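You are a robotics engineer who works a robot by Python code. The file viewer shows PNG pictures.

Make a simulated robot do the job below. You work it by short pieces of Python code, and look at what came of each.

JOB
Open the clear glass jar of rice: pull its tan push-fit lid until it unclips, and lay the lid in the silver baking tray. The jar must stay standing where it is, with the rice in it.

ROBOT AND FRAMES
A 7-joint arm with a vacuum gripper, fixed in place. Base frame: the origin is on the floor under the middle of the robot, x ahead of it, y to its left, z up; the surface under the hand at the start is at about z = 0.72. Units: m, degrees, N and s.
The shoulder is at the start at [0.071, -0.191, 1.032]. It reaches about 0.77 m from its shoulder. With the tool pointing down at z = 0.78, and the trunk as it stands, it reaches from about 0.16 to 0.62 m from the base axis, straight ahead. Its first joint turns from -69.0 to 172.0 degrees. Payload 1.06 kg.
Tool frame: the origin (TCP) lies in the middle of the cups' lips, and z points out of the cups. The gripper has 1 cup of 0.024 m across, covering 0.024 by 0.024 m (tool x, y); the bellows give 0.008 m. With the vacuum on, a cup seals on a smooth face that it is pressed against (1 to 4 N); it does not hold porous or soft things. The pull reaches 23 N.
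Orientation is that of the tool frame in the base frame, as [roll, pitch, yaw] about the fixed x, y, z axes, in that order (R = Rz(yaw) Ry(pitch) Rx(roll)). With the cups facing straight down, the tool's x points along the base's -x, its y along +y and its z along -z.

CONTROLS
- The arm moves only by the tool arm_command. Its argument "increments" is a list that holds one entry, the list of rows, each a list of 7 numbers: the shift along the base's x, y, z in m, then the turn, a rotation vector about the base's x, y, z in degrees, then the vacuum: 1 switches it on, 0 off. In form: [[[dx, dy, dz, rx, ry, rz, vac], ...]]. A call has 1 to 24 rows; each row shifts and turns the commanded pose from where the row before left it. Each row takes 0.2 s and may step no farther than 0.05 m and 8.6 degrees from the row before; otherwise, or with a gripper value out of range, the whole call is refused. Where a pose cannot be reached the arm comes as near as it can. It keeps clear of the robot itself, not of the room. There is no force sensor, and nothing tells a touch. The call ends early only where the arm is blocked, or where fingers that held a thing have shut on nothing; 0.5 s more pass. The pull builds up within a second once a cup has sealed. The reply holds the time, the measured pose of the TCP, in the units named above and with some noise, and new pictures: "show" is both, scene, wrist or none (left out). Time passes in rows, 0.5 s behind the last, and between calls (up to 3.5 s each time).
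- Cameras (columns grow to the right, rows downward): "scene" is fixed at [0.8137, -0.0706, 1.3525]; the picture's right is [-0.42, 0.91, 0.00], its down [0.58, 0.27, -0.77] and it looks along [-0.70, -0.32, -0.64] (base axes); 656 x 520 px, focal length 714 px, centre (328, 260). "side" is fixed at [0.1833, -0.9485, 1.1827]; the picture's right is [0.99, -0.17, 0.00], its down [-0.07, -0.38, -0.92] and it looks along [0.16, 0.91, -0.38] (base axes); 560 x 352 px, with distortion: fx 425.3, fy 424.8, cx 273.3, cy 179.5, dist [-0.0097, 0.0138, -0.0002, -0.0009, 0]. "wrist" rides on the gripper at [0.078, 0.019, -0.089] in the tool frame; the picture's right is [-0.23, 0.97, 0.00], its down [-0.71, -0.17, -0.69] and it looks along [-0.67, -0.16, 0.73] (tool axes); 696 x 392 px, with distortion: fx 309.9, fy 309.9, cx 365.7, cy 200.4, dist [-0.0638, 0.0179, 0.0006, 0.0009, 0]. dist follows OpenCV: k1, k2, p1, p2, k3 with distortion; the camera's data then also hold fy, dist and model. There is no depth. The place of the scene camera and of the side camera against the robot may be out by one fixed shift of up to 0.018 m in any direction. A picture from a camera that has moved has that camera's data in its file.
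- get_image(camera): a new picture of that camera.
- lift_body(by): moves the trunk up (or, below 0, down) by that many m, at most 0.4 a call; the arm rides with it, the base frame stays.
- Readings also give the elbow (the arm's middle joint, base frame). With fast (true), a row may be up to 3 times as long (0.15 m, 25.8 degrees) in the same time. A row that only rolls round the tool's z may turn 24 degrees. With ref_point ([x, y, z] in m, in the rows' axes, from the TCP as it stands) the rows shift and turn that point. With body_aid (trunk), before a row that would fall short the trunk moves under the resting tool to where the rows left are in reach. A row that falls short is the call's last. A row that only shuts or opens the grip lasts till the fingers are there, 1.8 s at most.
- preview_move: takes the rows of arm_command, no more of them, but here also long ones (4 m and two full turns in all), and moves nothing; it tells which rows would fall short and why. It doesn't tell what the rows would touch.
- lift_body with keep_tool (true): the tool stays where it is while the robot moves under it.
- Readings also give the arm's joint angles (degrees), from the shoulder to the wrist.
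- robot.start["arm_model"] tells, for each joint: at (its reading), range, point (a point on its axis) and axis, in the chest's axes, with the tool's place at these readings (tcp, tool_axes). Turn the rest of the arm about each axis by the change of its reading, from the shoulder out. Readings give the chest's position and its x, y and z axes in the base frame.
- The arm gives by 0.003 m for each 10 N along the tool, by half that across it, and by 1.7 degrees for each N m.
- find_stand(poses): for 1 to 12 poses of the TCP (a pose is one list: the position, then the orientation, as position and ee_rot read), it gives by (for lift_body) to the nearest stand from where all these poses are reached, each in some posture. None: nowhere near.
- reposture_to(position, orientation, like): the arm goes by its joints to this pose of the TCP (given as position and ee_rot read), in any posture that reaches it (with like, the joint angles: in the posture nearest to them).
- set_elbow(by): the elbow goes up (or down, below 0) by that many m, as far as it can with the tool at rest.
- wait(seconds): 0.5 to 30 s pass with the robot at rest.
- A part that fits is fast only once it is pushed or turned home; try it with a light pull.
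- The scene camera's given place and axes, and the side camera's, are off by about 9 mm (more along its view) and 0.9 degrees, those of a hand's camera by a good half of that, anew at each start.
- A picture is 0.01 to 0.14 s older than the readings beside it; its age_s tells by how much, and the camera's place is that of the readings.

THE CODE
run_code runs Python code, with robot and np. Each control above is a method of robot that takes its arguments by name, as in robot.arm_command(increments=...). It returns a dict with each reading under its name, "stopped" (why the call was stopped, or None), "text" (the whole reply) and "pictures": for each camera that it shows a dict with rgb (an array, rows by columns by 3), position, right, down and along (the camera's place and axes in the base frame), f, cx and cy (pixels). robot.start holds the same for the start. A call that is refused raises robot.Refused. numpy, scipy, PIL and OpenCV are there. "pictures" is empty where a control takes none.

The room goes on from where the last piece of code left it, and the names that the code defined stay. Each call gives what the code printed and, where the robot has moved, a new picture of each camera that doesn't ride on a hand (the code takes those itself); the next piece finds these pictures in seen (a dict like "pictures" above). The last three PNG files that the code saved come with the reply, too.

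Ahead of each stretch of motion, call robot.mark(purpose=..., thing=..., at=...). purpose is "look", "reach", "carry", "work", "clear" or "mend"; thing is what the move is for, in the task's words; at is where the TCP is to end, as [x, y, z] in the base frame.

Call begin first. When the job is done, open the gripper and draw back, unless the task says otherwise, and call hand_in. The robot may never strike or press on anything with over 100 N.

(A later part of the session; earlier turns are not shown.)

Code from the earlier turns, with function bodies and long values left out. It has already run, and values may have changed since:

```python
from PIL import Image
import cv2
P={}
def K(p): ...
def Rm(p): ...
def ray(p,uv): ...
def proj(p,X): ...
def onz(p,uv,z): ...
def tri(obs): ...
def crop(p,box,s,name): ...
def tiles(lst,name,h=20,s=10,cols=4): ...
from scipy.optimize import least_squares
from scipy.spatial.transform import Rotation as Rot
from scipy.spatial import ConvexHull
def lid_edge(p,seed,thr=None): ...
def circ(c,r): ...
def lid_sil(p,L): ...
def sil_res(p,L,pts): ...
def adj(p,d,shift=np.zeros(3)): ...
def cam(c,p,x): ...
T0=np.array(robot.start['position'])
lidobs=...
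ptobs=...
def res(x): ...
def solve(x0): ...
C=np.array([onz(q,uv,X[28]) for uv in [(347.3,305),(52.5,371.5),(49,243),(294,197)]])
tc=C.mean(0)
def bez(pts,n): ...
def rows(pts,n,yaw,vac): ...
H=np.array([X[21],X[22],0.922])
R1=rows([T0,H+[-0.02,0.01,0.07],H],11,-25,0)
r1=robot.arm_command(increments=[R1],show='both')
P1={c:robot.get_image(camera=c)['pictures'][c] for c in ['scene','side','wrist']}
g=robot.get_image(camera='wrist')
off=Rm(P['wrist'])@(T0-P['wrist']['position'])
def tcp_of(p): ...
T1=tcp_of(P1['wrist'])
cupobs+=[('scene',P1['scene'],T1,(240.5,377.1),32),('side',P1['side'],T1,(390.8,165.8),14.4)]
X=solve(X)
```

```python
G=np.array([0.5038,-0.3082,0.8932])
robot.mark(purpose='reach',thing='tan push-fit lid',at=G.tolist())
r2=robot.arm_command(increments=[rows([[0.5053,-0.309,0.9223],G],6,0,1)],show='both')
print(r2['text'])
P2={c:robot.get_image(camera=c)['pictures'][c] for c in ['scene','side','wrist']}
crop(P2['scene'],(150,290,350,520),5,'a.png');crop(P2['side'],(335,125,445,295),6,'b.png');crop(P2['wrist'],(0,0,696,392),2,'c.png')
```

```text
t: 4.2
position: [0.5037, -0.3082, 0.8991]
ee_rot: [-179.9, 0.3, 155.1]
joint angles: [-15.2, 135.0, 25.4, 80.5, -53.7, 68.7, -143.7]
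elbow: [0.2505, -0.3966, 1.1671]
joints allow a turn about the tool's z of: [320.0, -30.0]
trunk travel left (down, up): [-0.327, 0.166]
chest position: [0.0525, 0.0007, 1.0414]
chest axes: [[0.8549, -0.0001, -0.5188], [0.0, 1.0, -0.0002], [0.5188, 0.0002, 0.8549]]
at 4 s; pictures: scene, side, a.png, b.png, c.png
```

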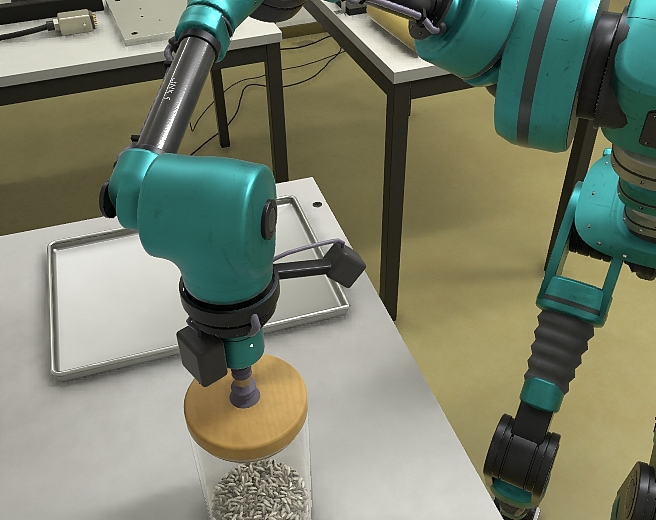

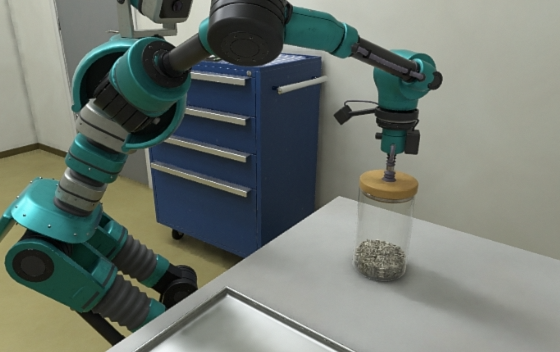

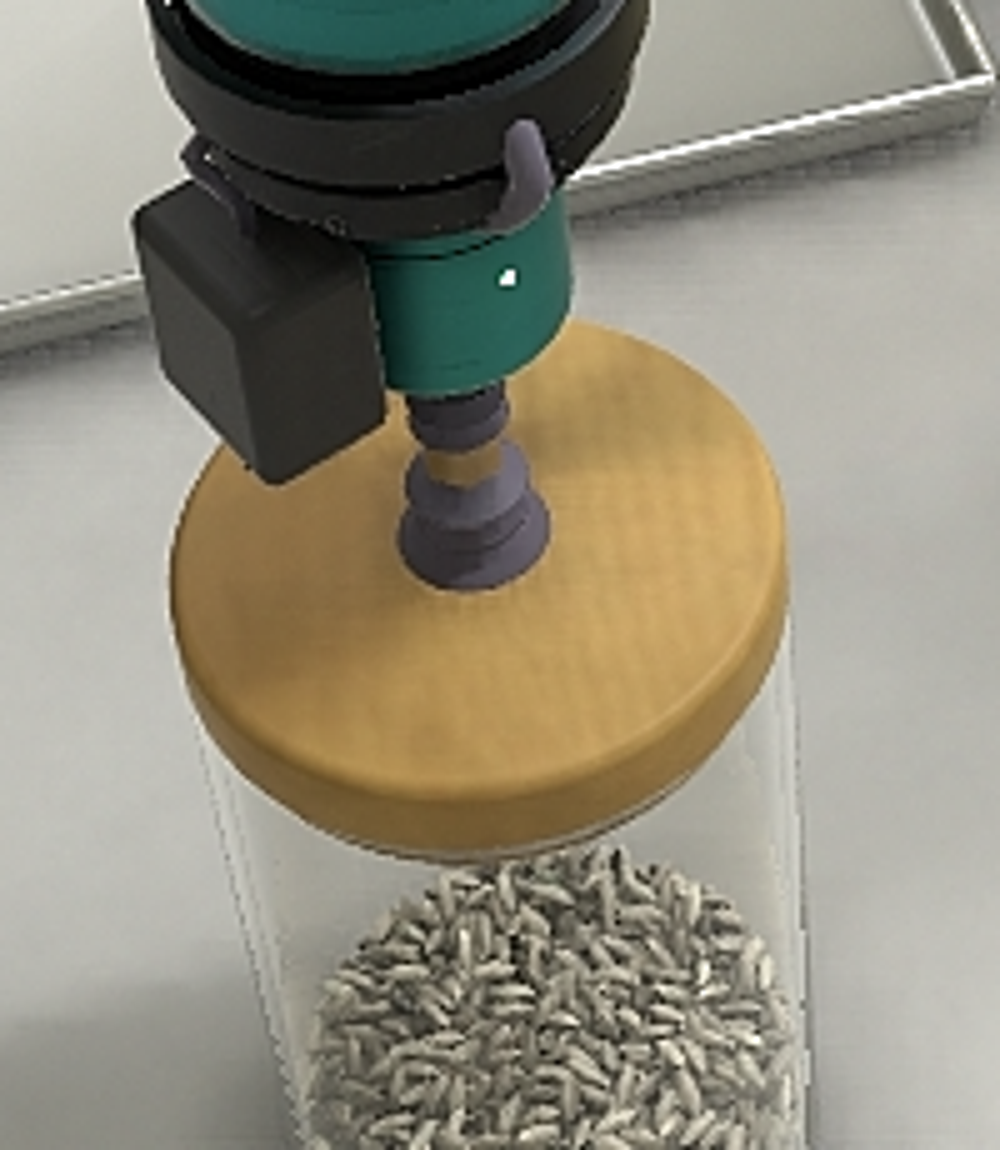

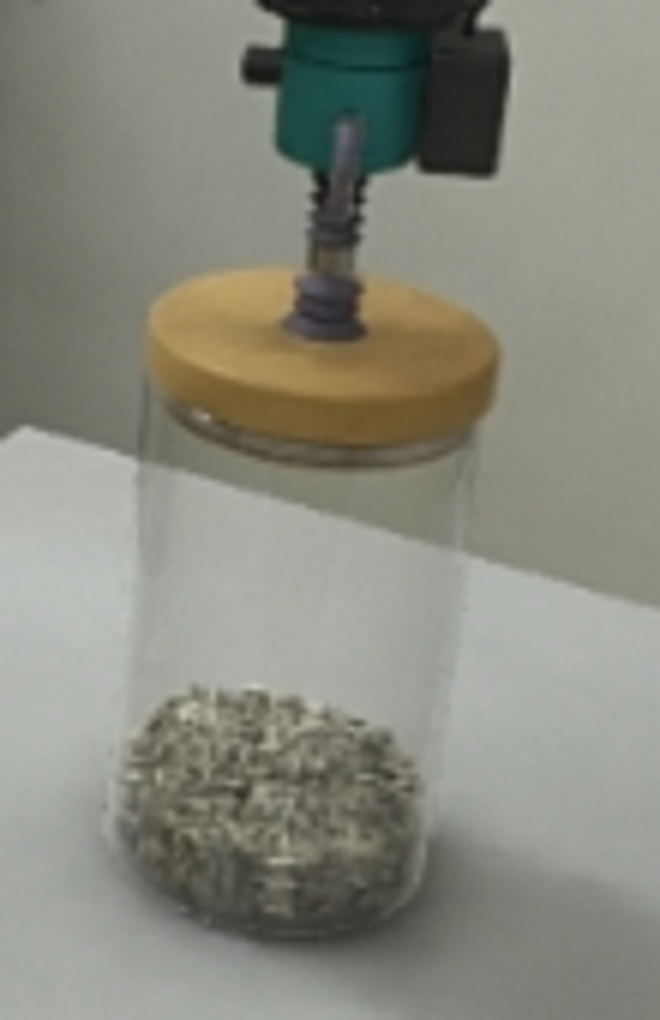

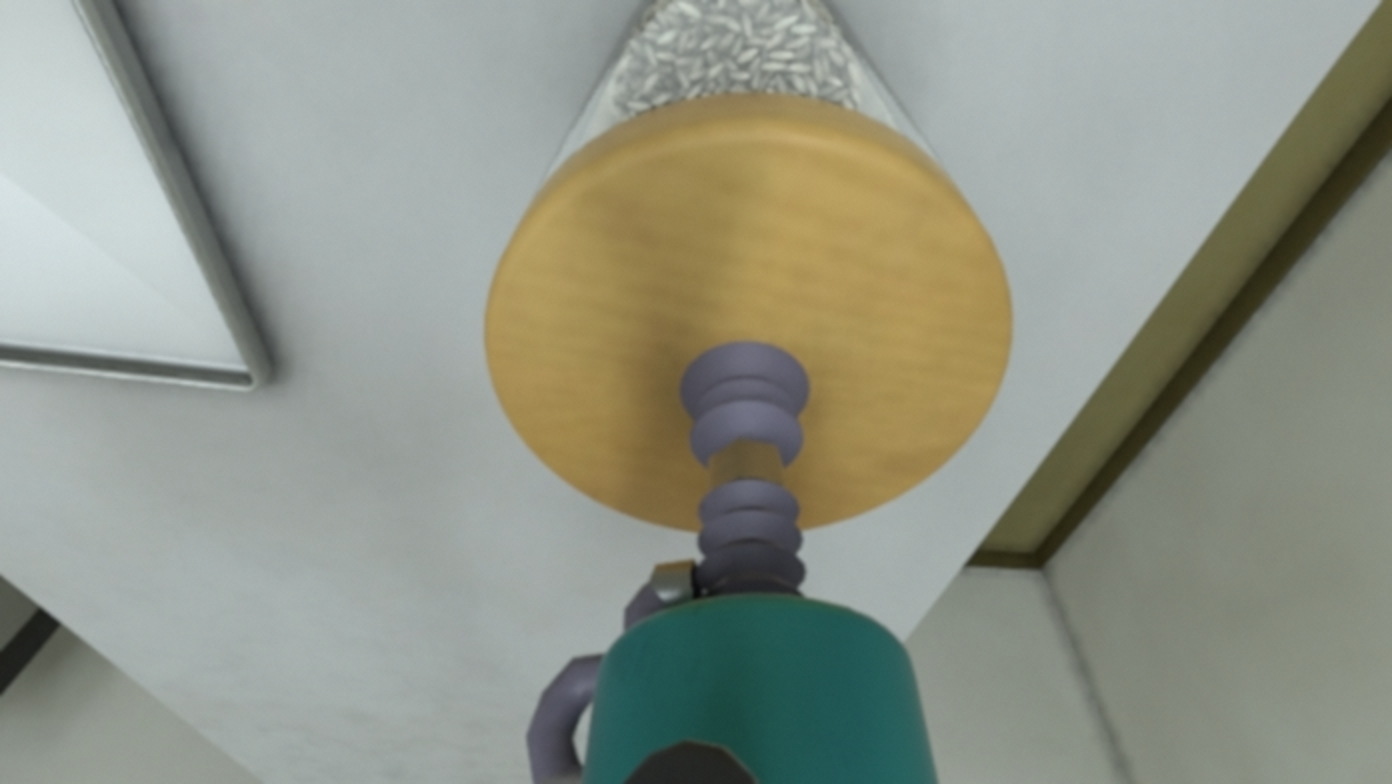

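```python
print(tcp_of(P2['wrist']))
robot.mark(purpose='work',thing='tan push-fit lid',at=[0.5038,-0.3082,0.918])
r3=robot.arm_command(increments=[[[0,0,d,0,0,0,1] for d in [0.0005,0.0015,0.002,0.003,0.003,0.003,0.004,0.004,0.004]]],show='both')
print(r3['text'])
P3={c:robot.get_image(camera=c)['pictures'][c] for c in ['scene','side','wrist']}
crop(P3['scene'],(150,290,350,520),5,'a.png');crop(P3['side'],(335,125,445,295),6,'b.png');crop(P3['wrist'],(0,0,696,392),2,'c.png')
```

```text
[ 0.5048 -0.3098  0.8983]
t: 6.5
position: [0.5047, -0.3084, 0.9179]
ee_rot: [-179.9, 0.1, 155.1]
joint angles: [-13.2, 135.4, 25.7, 79.8, -53.0, 71.4, -144.2]
elbow: [0.2474, -0.3965, 1.1712]
joints allow a turn about the tool's z of: [320.0, -30.0]
trunk travel left (down, up): [-0.327, 0.166]
chest position: [0.0548, 0.0, 1.0425]
chest axes: [[0.8542, 0.0001, -0.5199], [0.0, 1.0, 0.0002], [0.5199, -0.0002, 0.8542]]
at 6 s; pictures: scene, side, a.png, b.png, c.png
```

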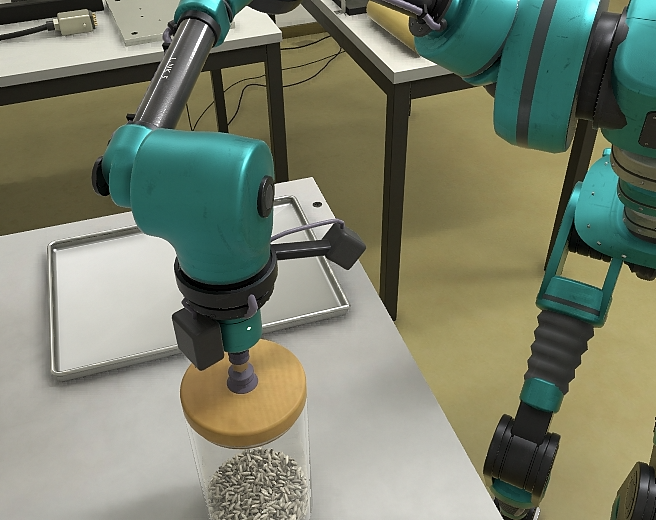

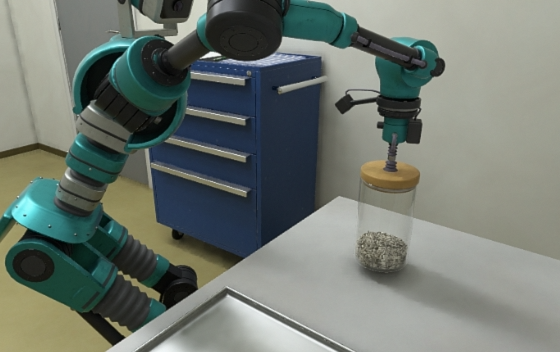

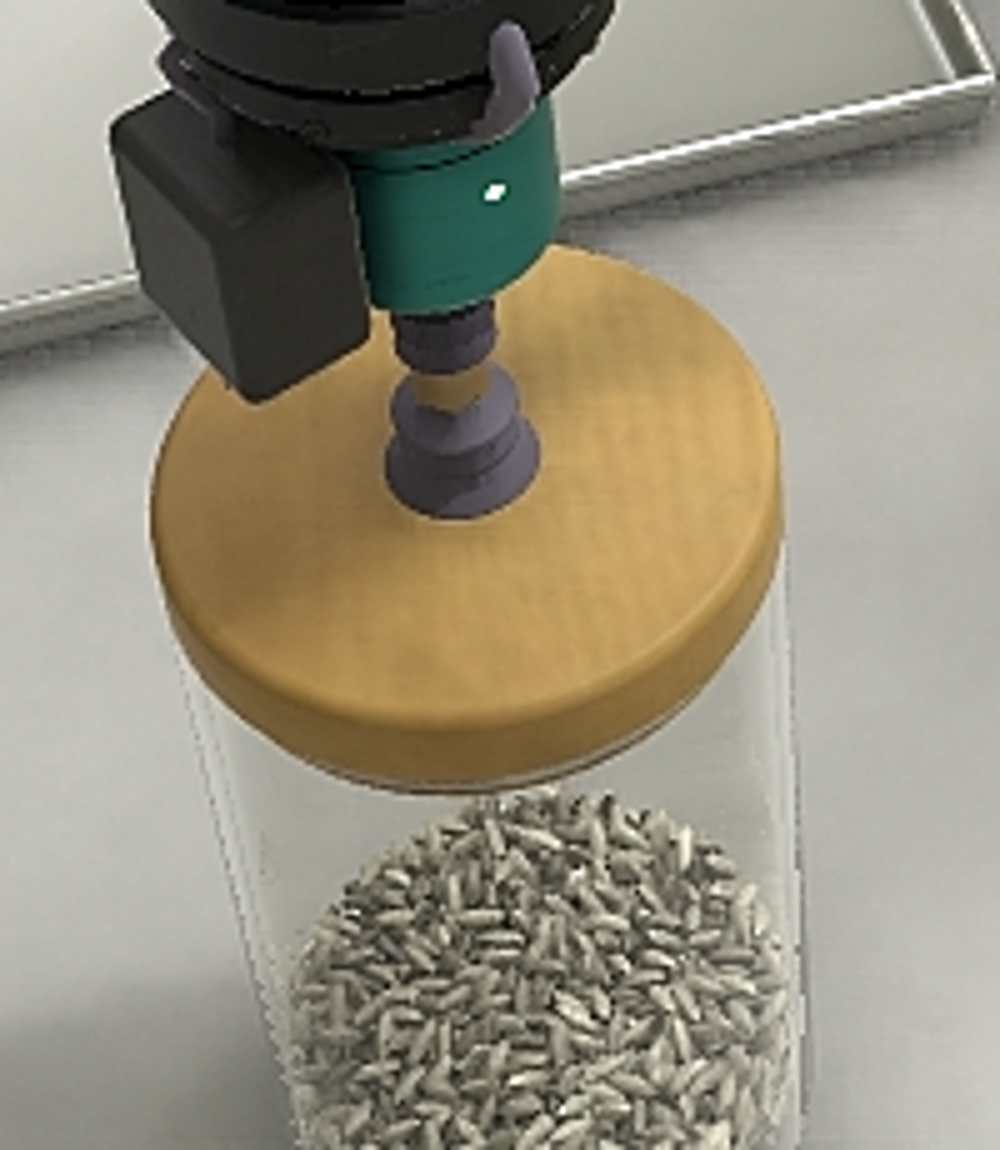

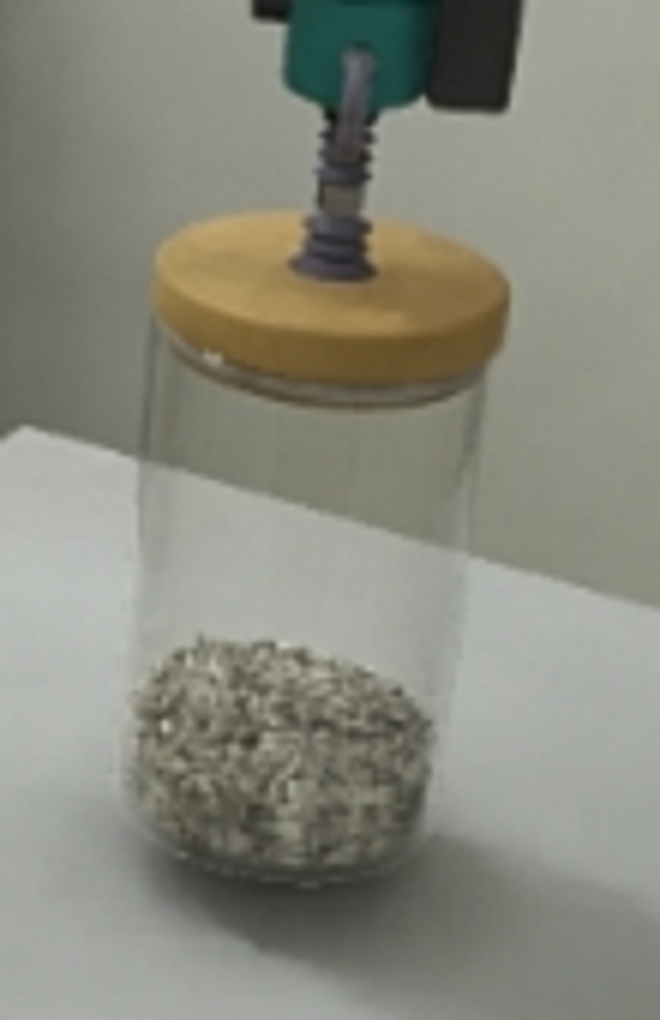

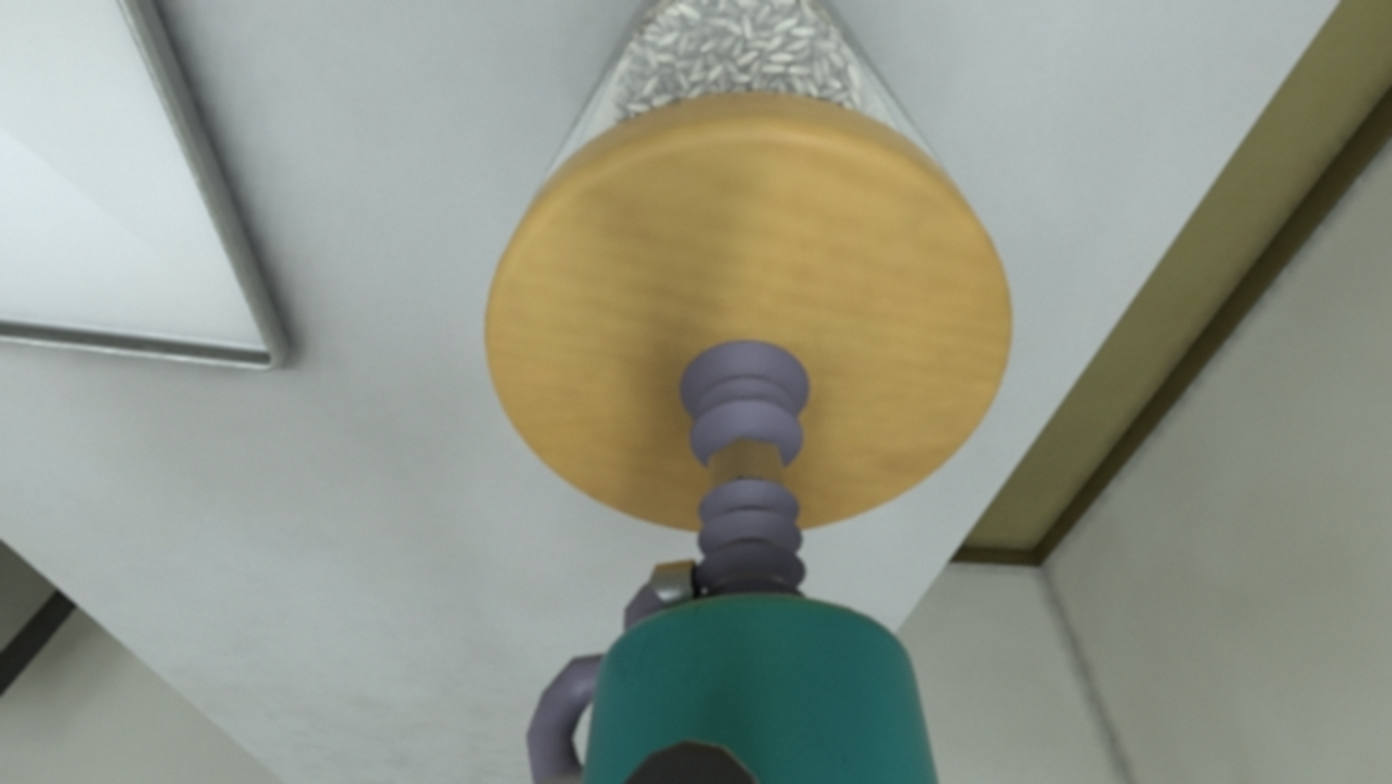

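```python
def fitlid(Pn,seeds):
    obs=[(c,Pn[c],lid_edge(Pn[c],seeds[c],{'scene':50,'side':55}[c])) for c in seeds]
    f=lambda v: np.concatenate([sil_res(cam(c,p,X),np.r_[v,X[24:26]],pts) for c,p,pts in obs])
    return least_squares(f,X[21:24],x_scale=0.01,loss='soft_l1',f_scale=0.5).x
for n,Pn in enumerate([P,P1,P2,P3]): print(n,fitlid(Pn,{'scene':(250,420),'side':(375,182 if n<3 else 174)}),tcp_of(Pn['wrist']))
def shift(pa,pb,box,m=40):
    a=cv2.cvtColor(pa['rgb'],cv2.COLOR_RGB2GRAY).astype(np.float32);b=cv2.cvtColor(pb['rgb'],cv2.COLOR_RGB2GRAY).astype(np.float32)
    x0,y0,x1,y1=box; X0=max(x0-m,0);Y0=max(y0-m,0)
    s=cv2.matchTemplate(b[Y0:y1+m,X0:x1+m],a[y0:y1,x0:x1],cv2.TM_CCOEFF_NORMED)
    j,i=np.unravel_index(s.argmax(),s.shape)
    def sub(l,c,r): return 0.5*(l-r)/(l-2*c+r)
    di=sub(*s[j,i-1:i+2]) if 0<i<s.shape[1]-1 else 0; dj=sub(*s[j-1:j+2,i]) if 0<j<s.shape[0]-1 else 0
    return np.round([X0+i+di-x0,Y0+j+dj-y0,s.max()],2)
print('hand side',shift(P1['side'],P2['side'],(376,92,426,145)),shift(P1['side'],P3['side'],(376,92,426,145)))
print('lid side',shift(P2['side'],P3['side'],(358,178,420,205)),'rice',shift(P2['side'],P3['side'],(352,236,410,276)))
a=crop(P2['wrist'],(270,0,480,100),6,'a.png');b=crop(P3['wrist'],(270,0,480,100),6,'a.png')
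Image.fromarray(np.vstack([np.array(a),np.array(b)])).save('a.png')
```

```text
0 [ 0.5036 -0.308   0.8973] [ 0.2813 -0.1877  1.05  ]
1 [ 0.5035 -0.3078  0.8972] [ 0.5048 -0.3091  0.9222]
2 [ 0.5036 -0.3076  0.8971] [ 0.5048 -0.3098  0.8983]
3 [ 0.5044 -0.3076  0.9158] [ 0.5039 -0.3091  0.9167]
hand side [-2.7  14.62  0.96] [-0.81  3.55  0.98]
lid side [  1.7  -10.05   0.94] rice [ 1.31 -8.34  0.87]
at 6 s; pictures: a.png
```

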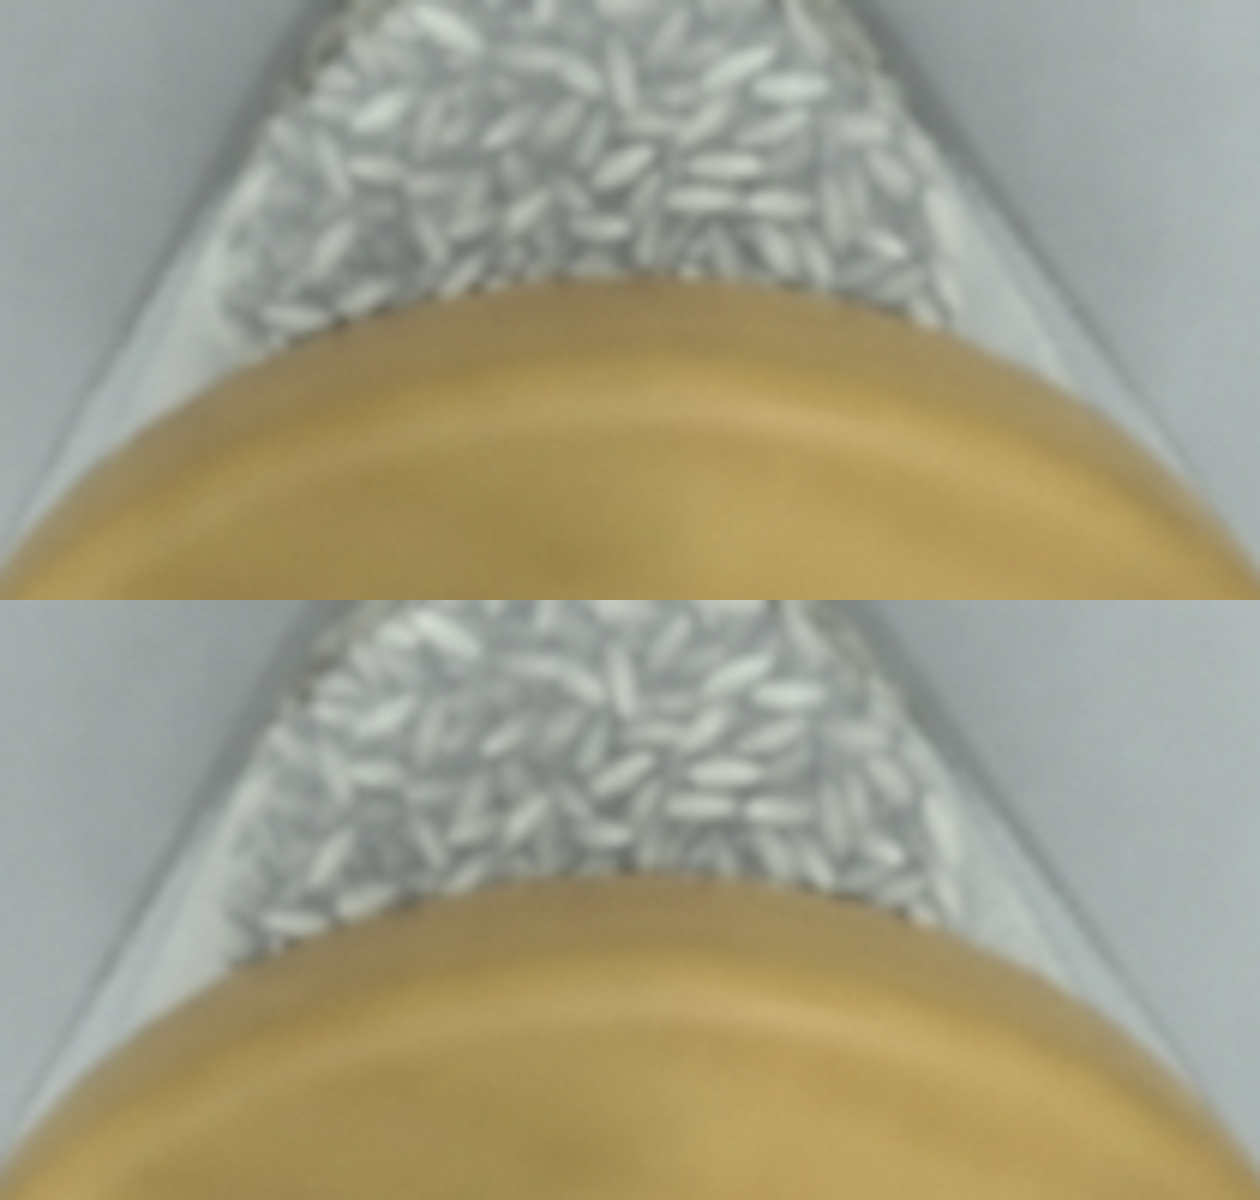

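```python
u=np.array([-0.894,0.447,0]); ax=np.array([0.447,0.894,0])
cmd=np.array([0.5038,-0.3082,0.9182])
tgt=cmd+[0,0,-0.0180]-0.004*u
robot.mark(purpose='mend',thing='clear glass jar of rice',at=tgt.tolist())
r4=robot.arm_command(increments=[rows([cmd,tgt],5,0,1)],show='both'); cmd=tgt
P4={c:robot.get_image(camera=c)['pictures'][c] for c in ['scene','side','wrist']}
print(r4['text']); l4=fitlid(P4,{'scene':(250,420),'side':(375,182)}); print(l4)
robot.mark(purpose='work',thing='tan push-fit lid',at=cmd.tolist())
r5=robot.arm_command(increments=[[[0,0,0,*(ax*a).tolist(),1] for a in [0.4,0.7,0.8,0.8,0.8,0.6,0.4]]],show='both')
print(r5['text'])
def look():
    Pn={c:robot.get_image(camera=c)['pictures'][c] for c in ['scene','side','wrist']}
    crop(Pn['scene'],(150,290,350,520),5,'a.png');crop(Pn['side'],(335,125,445,295),6,'b.png');crop(Pn['wrist'],(0,0,696,392),2,'c.png')
    return Pn
P5=look()
```

```text
t: 7.9
position: [0.5081, -0.3113, 0.9009]
ee_rot: [-179.9, 0.1, 155.1]
joint angles: [-15.7, 135.5, 25.6, 79.0, -53.2, 69.4, -144.7]
elbow: [0.2527, -0.3958, 1.1662]
joints allow a turn about the tool's z of: [320.0, -30.0]
trunk travel left (down, up): [-0.327, 0.166]
chest position: [0.0546, 0.0, 1.0425]
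chest axes: [[0.8544, 0.0001, -0.5197], [0.0, 1.0, 0.0002], [0.5197, -0.0002, 0.8544]]
[ 0.5085 -0.3104  0.8974]
t: 9.6
position: [0.5082, -0.3105, 0.9011]
ee_rot: [179.7, -4.2, 155.0]
joint angles: [-18.0, 136.2, 26.4, 75.3, -49.6, 73.3, -147.5]
elbow: [0.26, -0.3899, 1.1601]
joints allow a turn about the tool's z of: [330.0, -30.0]
trunk travel left (down, up): [-0.327, 0.166]
chest position: [0.0546, 0.0001, 1.0425]
chest axes: [[0.8543, 0.0001, -0.5198], [0.0, 1.0, 0.0001], [0.5198, -0.0001, 0.8543]]
at 10 s; pictures: scene, side, a.png, b.png, c.png
```

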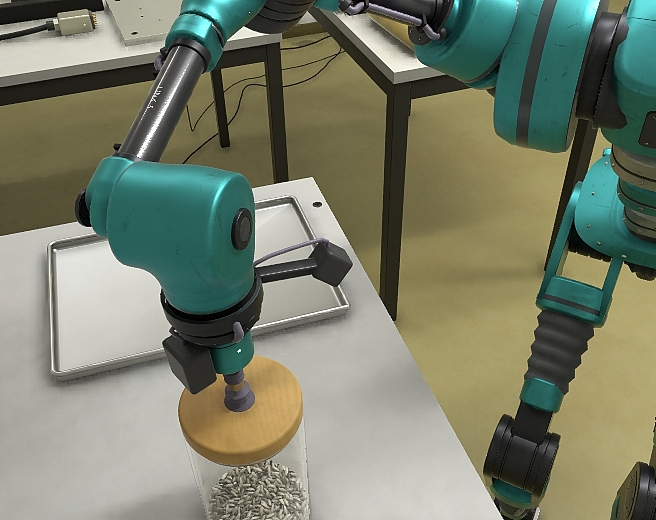

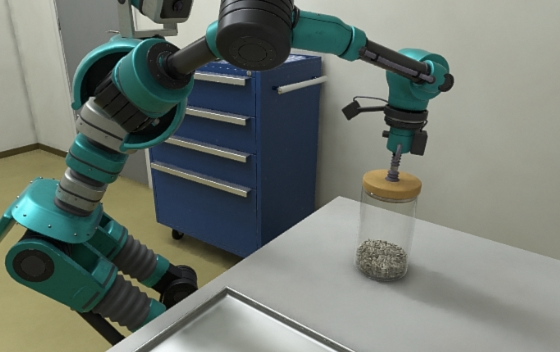

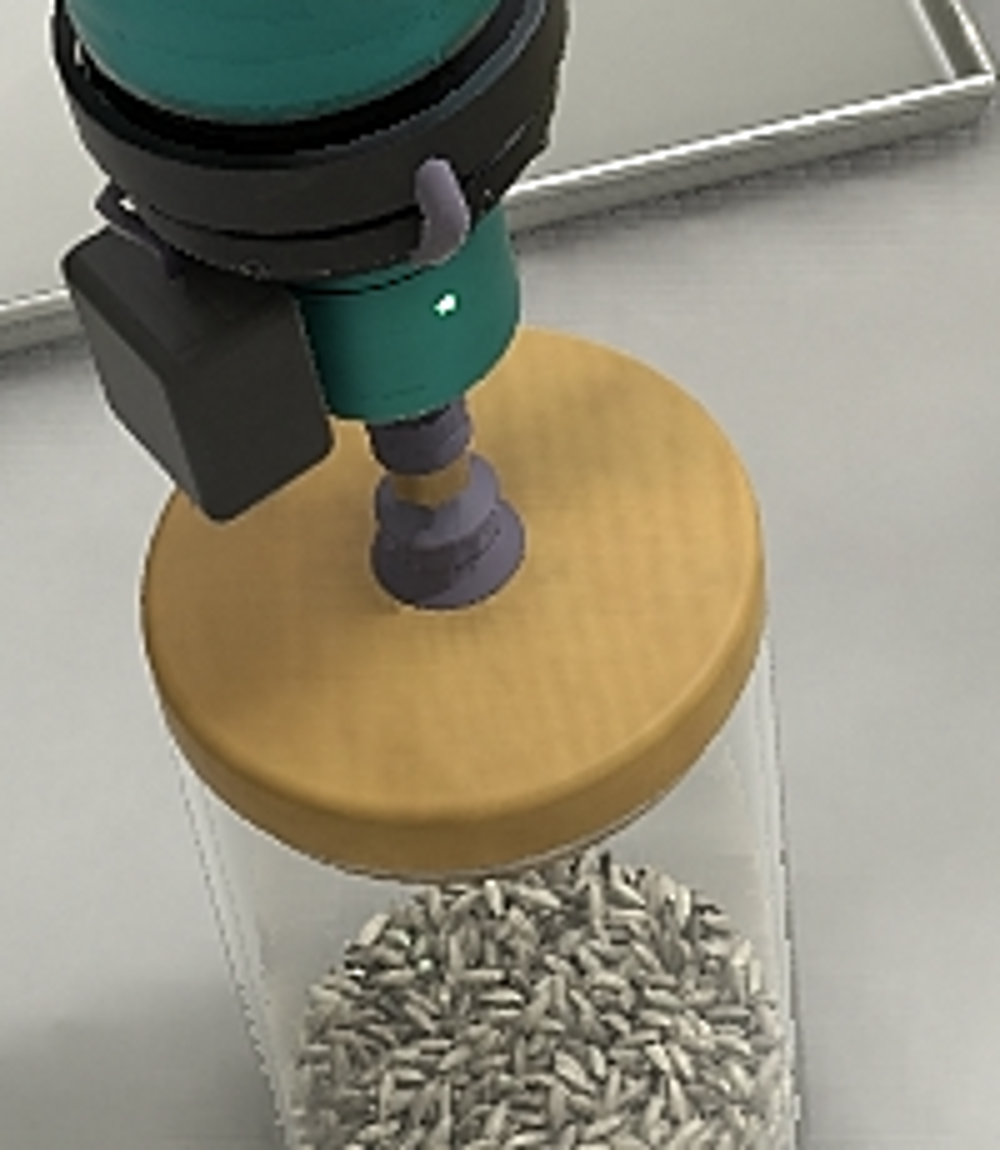

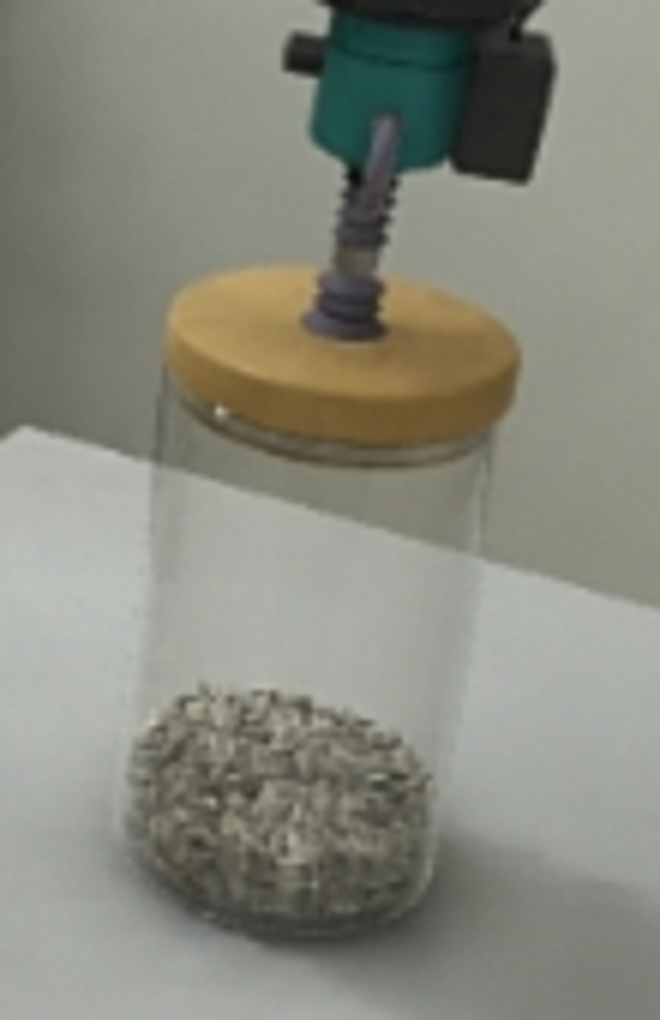

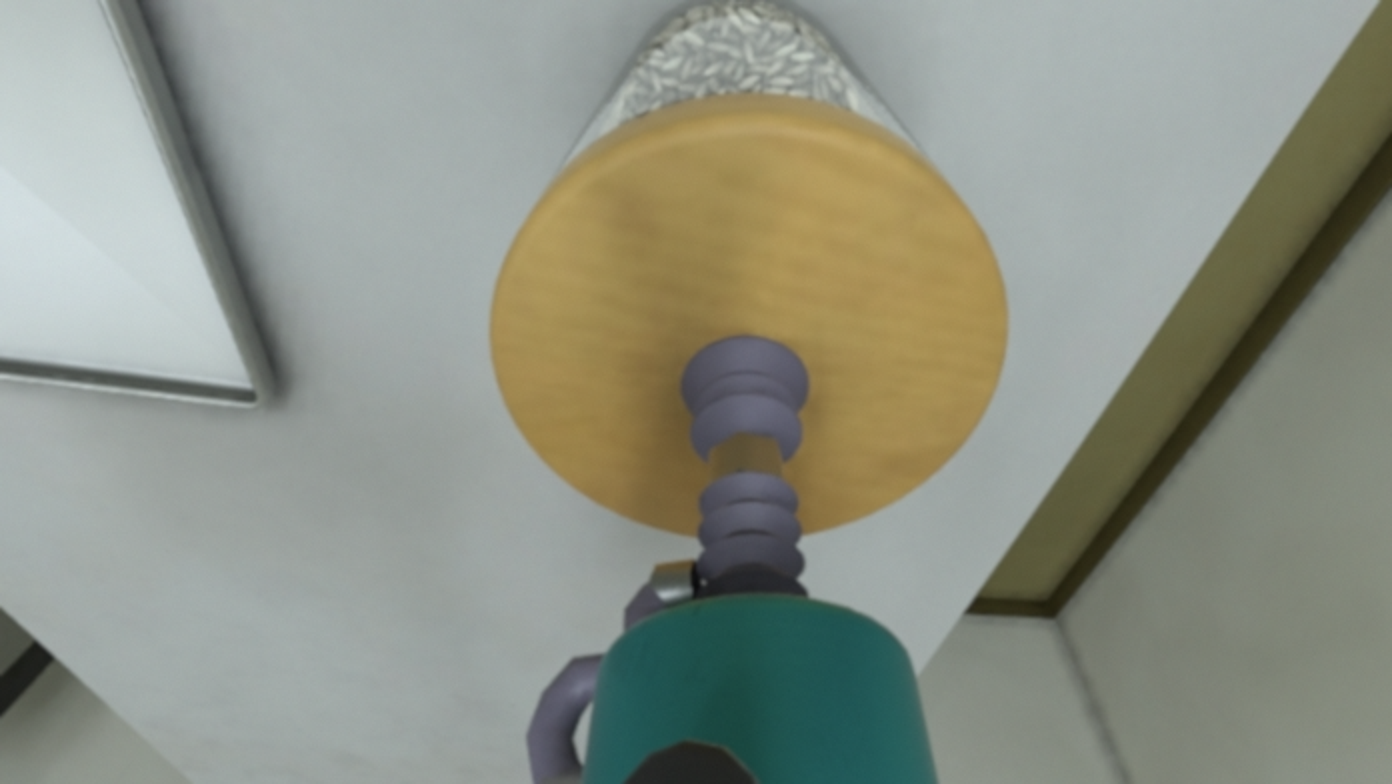

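```python
def lid_sil2(p,v):
    c=np.zeros(3);r=X[24];t=X[25]
    Q=np.vstack([circ(c,r-0.0015),circ(c-[0,0,0.0015],r),circ(c-[0,0,t],r)])
    return proj(p,Rot.from_rotvec([v[3],v[4],0]).apply(Q)+v[:3])
def fitlid2(Pn,seeds={'scene':(250,425),'side':(375,182),'wrist':(370,120)}):
    obs=[(c,Pn[c],lid_edge(Pn[c],seeds[c],{'scene':50,'side':55,'wrist':45}[c])) for c in seeds]
    def f(v):
        o=[]
        for c,p,pts in obs:
            vv=v[:5].copy()
            if c=='wrist': vv[:3]+=v[5:8]
            eq=ConvexHull(lid_sil2(cam(c,p,X),vv)).equations; o.append((pts@eq[:,:2].T+eq[:,2]).max(1))
        return np.r_[np.concatenate(o),v[5:8]/0.002]
    v=least_squares(f,np.r_[X[21:24],0,0,0,0,0],x_scale=0.01,loss='soft_l1',f_scale=0.5).x
    return v[:3],np.degrees(v[3:5]),np.degrees(v[3:5])@ax[:2]
for Pn in [P1,P2,P4,P5]: print(fitlid2(Pn))
for Pn in [P4,P5]:
    print('lid',shift(P2['side'],Pn['side'],(358,178,420,205)),'rice',shift(P2['side'],Pn['side'],(352,236,410,276)),'rice scene',shift(P2['scene'],Pn['scene'],(215,470,305,505),12))
ims=[np.array(crop(Pn['wrist'],(320,155,425,310),4,'a.png')) for Pn in [P1,P2,P4,P5]]
Image.fromarray(np.hstack(ims)).save('a.png')
def avg(c,n=8):
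    ps=[robot.get_image(camera=c)['pictures'][c] for _ in range(n)]
    q=dict(ps[0]);q['rgb']=np.mean([p['rgb'] for p in ps],0).round().astype(np.uint8);return q
ims=[np.array(crop(p,(350,150,430,290),7,'b.png')) for p in [P2['side'],P4['side'],avg('side')]]
Image.fromarray(np.hstack(ims)).save('b.png')
```

```text
(array([ 0.5035, -0.3078,  0.8971]), array([-0.5826,  0.5536]), np.float64(0.23448708988952674))
(array([ 0.5035, -0.3078,  0.897 ]), array([-0.5383,  0.5502]), np.float64(0.2512800900744537))
(array([ 0.5083, -0.3106,  0.8972]), array([-0.799 ,  0.7426]), np.float64(0.3067761069876702))
(array([ 0.5087, -0.3096,  0.8978]), array([-0.3862,  1.6494]), np.float64(1.3019735504092513))
lid [3.21 0.19 0.97] rice [3.04 0.82 0.92] rice scene [-5.66  2.    0.77]
lid [ 3.58 -0.16  0.95] rice [ 1.53 -0.13  0.92] rice scene [-2.42  1.13  0.74]
at 10 s; pictures: a.png, b.png
```

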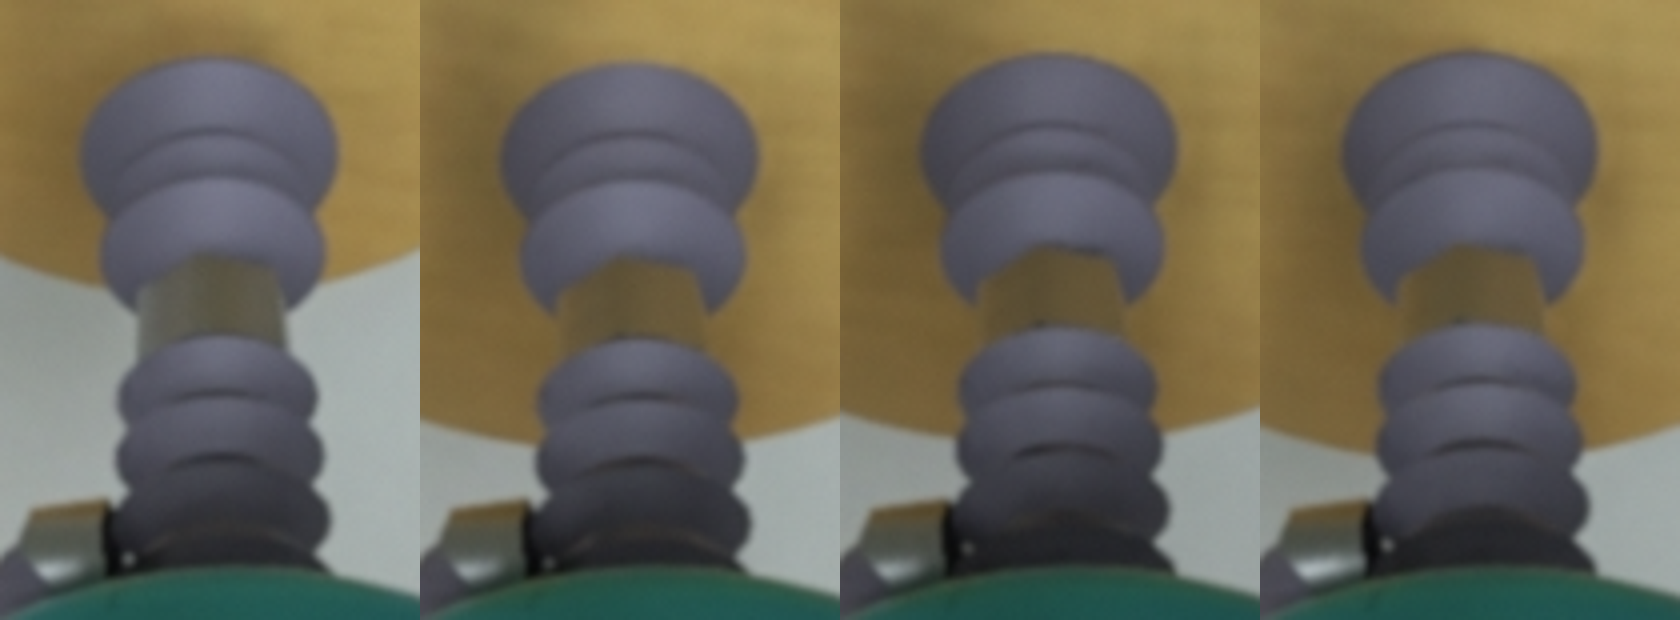

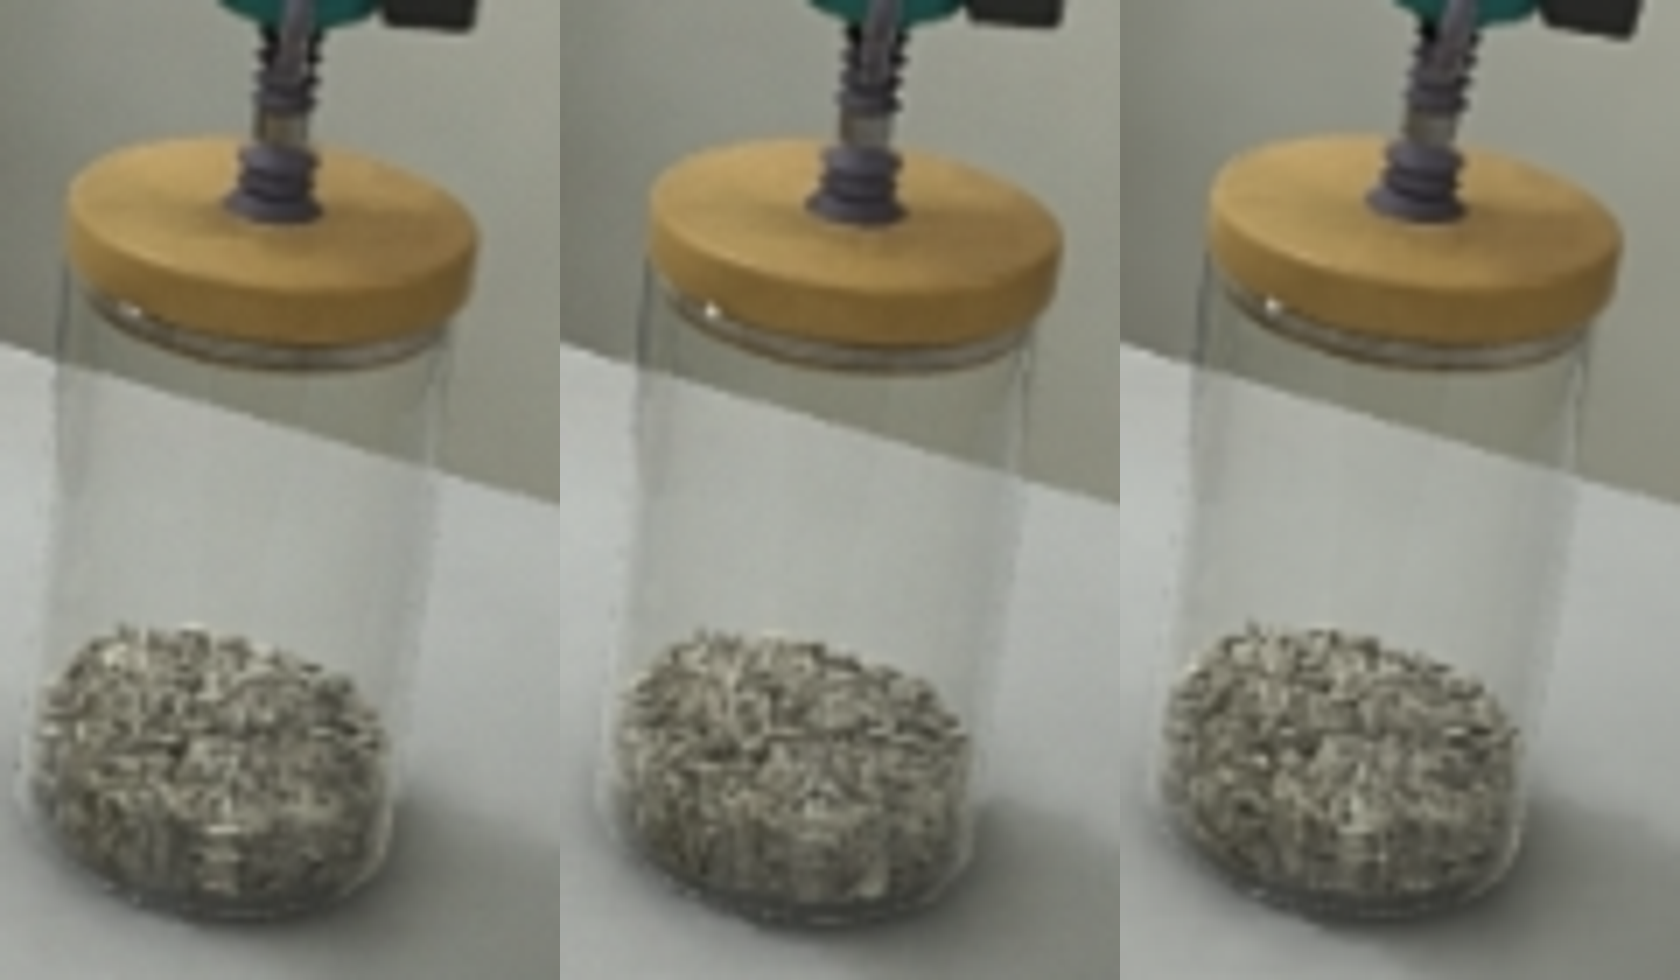

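```python
robot.mark(purpose='work',thing='tan push-fit lid',at=cmd.tolist())
r6=robot.arm_command(increments=[[[0,0,0,*(ax*a).tolist(),1] for a in [1.0,1.5,1.5,1.5,1.0]]],show='both')
tilt=11.0
print(r6['text'])
P6=look()
Pn=P6
print(fitlid2(Pn));print('lid',shift(P2['side'],Pn['side'],(358,178,420,205)),'rice',shift(P2['side'],Pn['side'],(352,236,410,276)),'rice scene',shift(P2['scene'],Pn['scene'],(215,470,305,505),12))
```

```text
t: 11.0
position: [0.5071, -0.311, 0.9014]
ee_rot: [179.6, -10.6, 154.9]
joint angles: [-23.1, 136.1, 31.3, 68.7, -47.7, 81.5, -150.4]
elbow: [0.2701, -0.3874, 1.1429]
joints allow a turn about the tool's z of: [330.0, -20.0]
trunk travel left (down, up): [-0.327, 0.166]
chest position: [0.0527, 0.0003, 1.0428]
chest axes: [[0.854, 0.0, -0.5203], [0.0, 1.0, 0.0], [0.5203, 0.0, 0.854]]
(array([ 0.5097, -0.311 ,  0.8982]), array([0.3554, 2.1004]), np.float64(2.0366058714134674))
lid [ 4.47 -0.06  0.95] rice [ 1.64 -0.26  0.91] rice scene [-2.58  0.87  0.72]
at 11 s; pictures: scene, side, a.png, b.png, c.png
```

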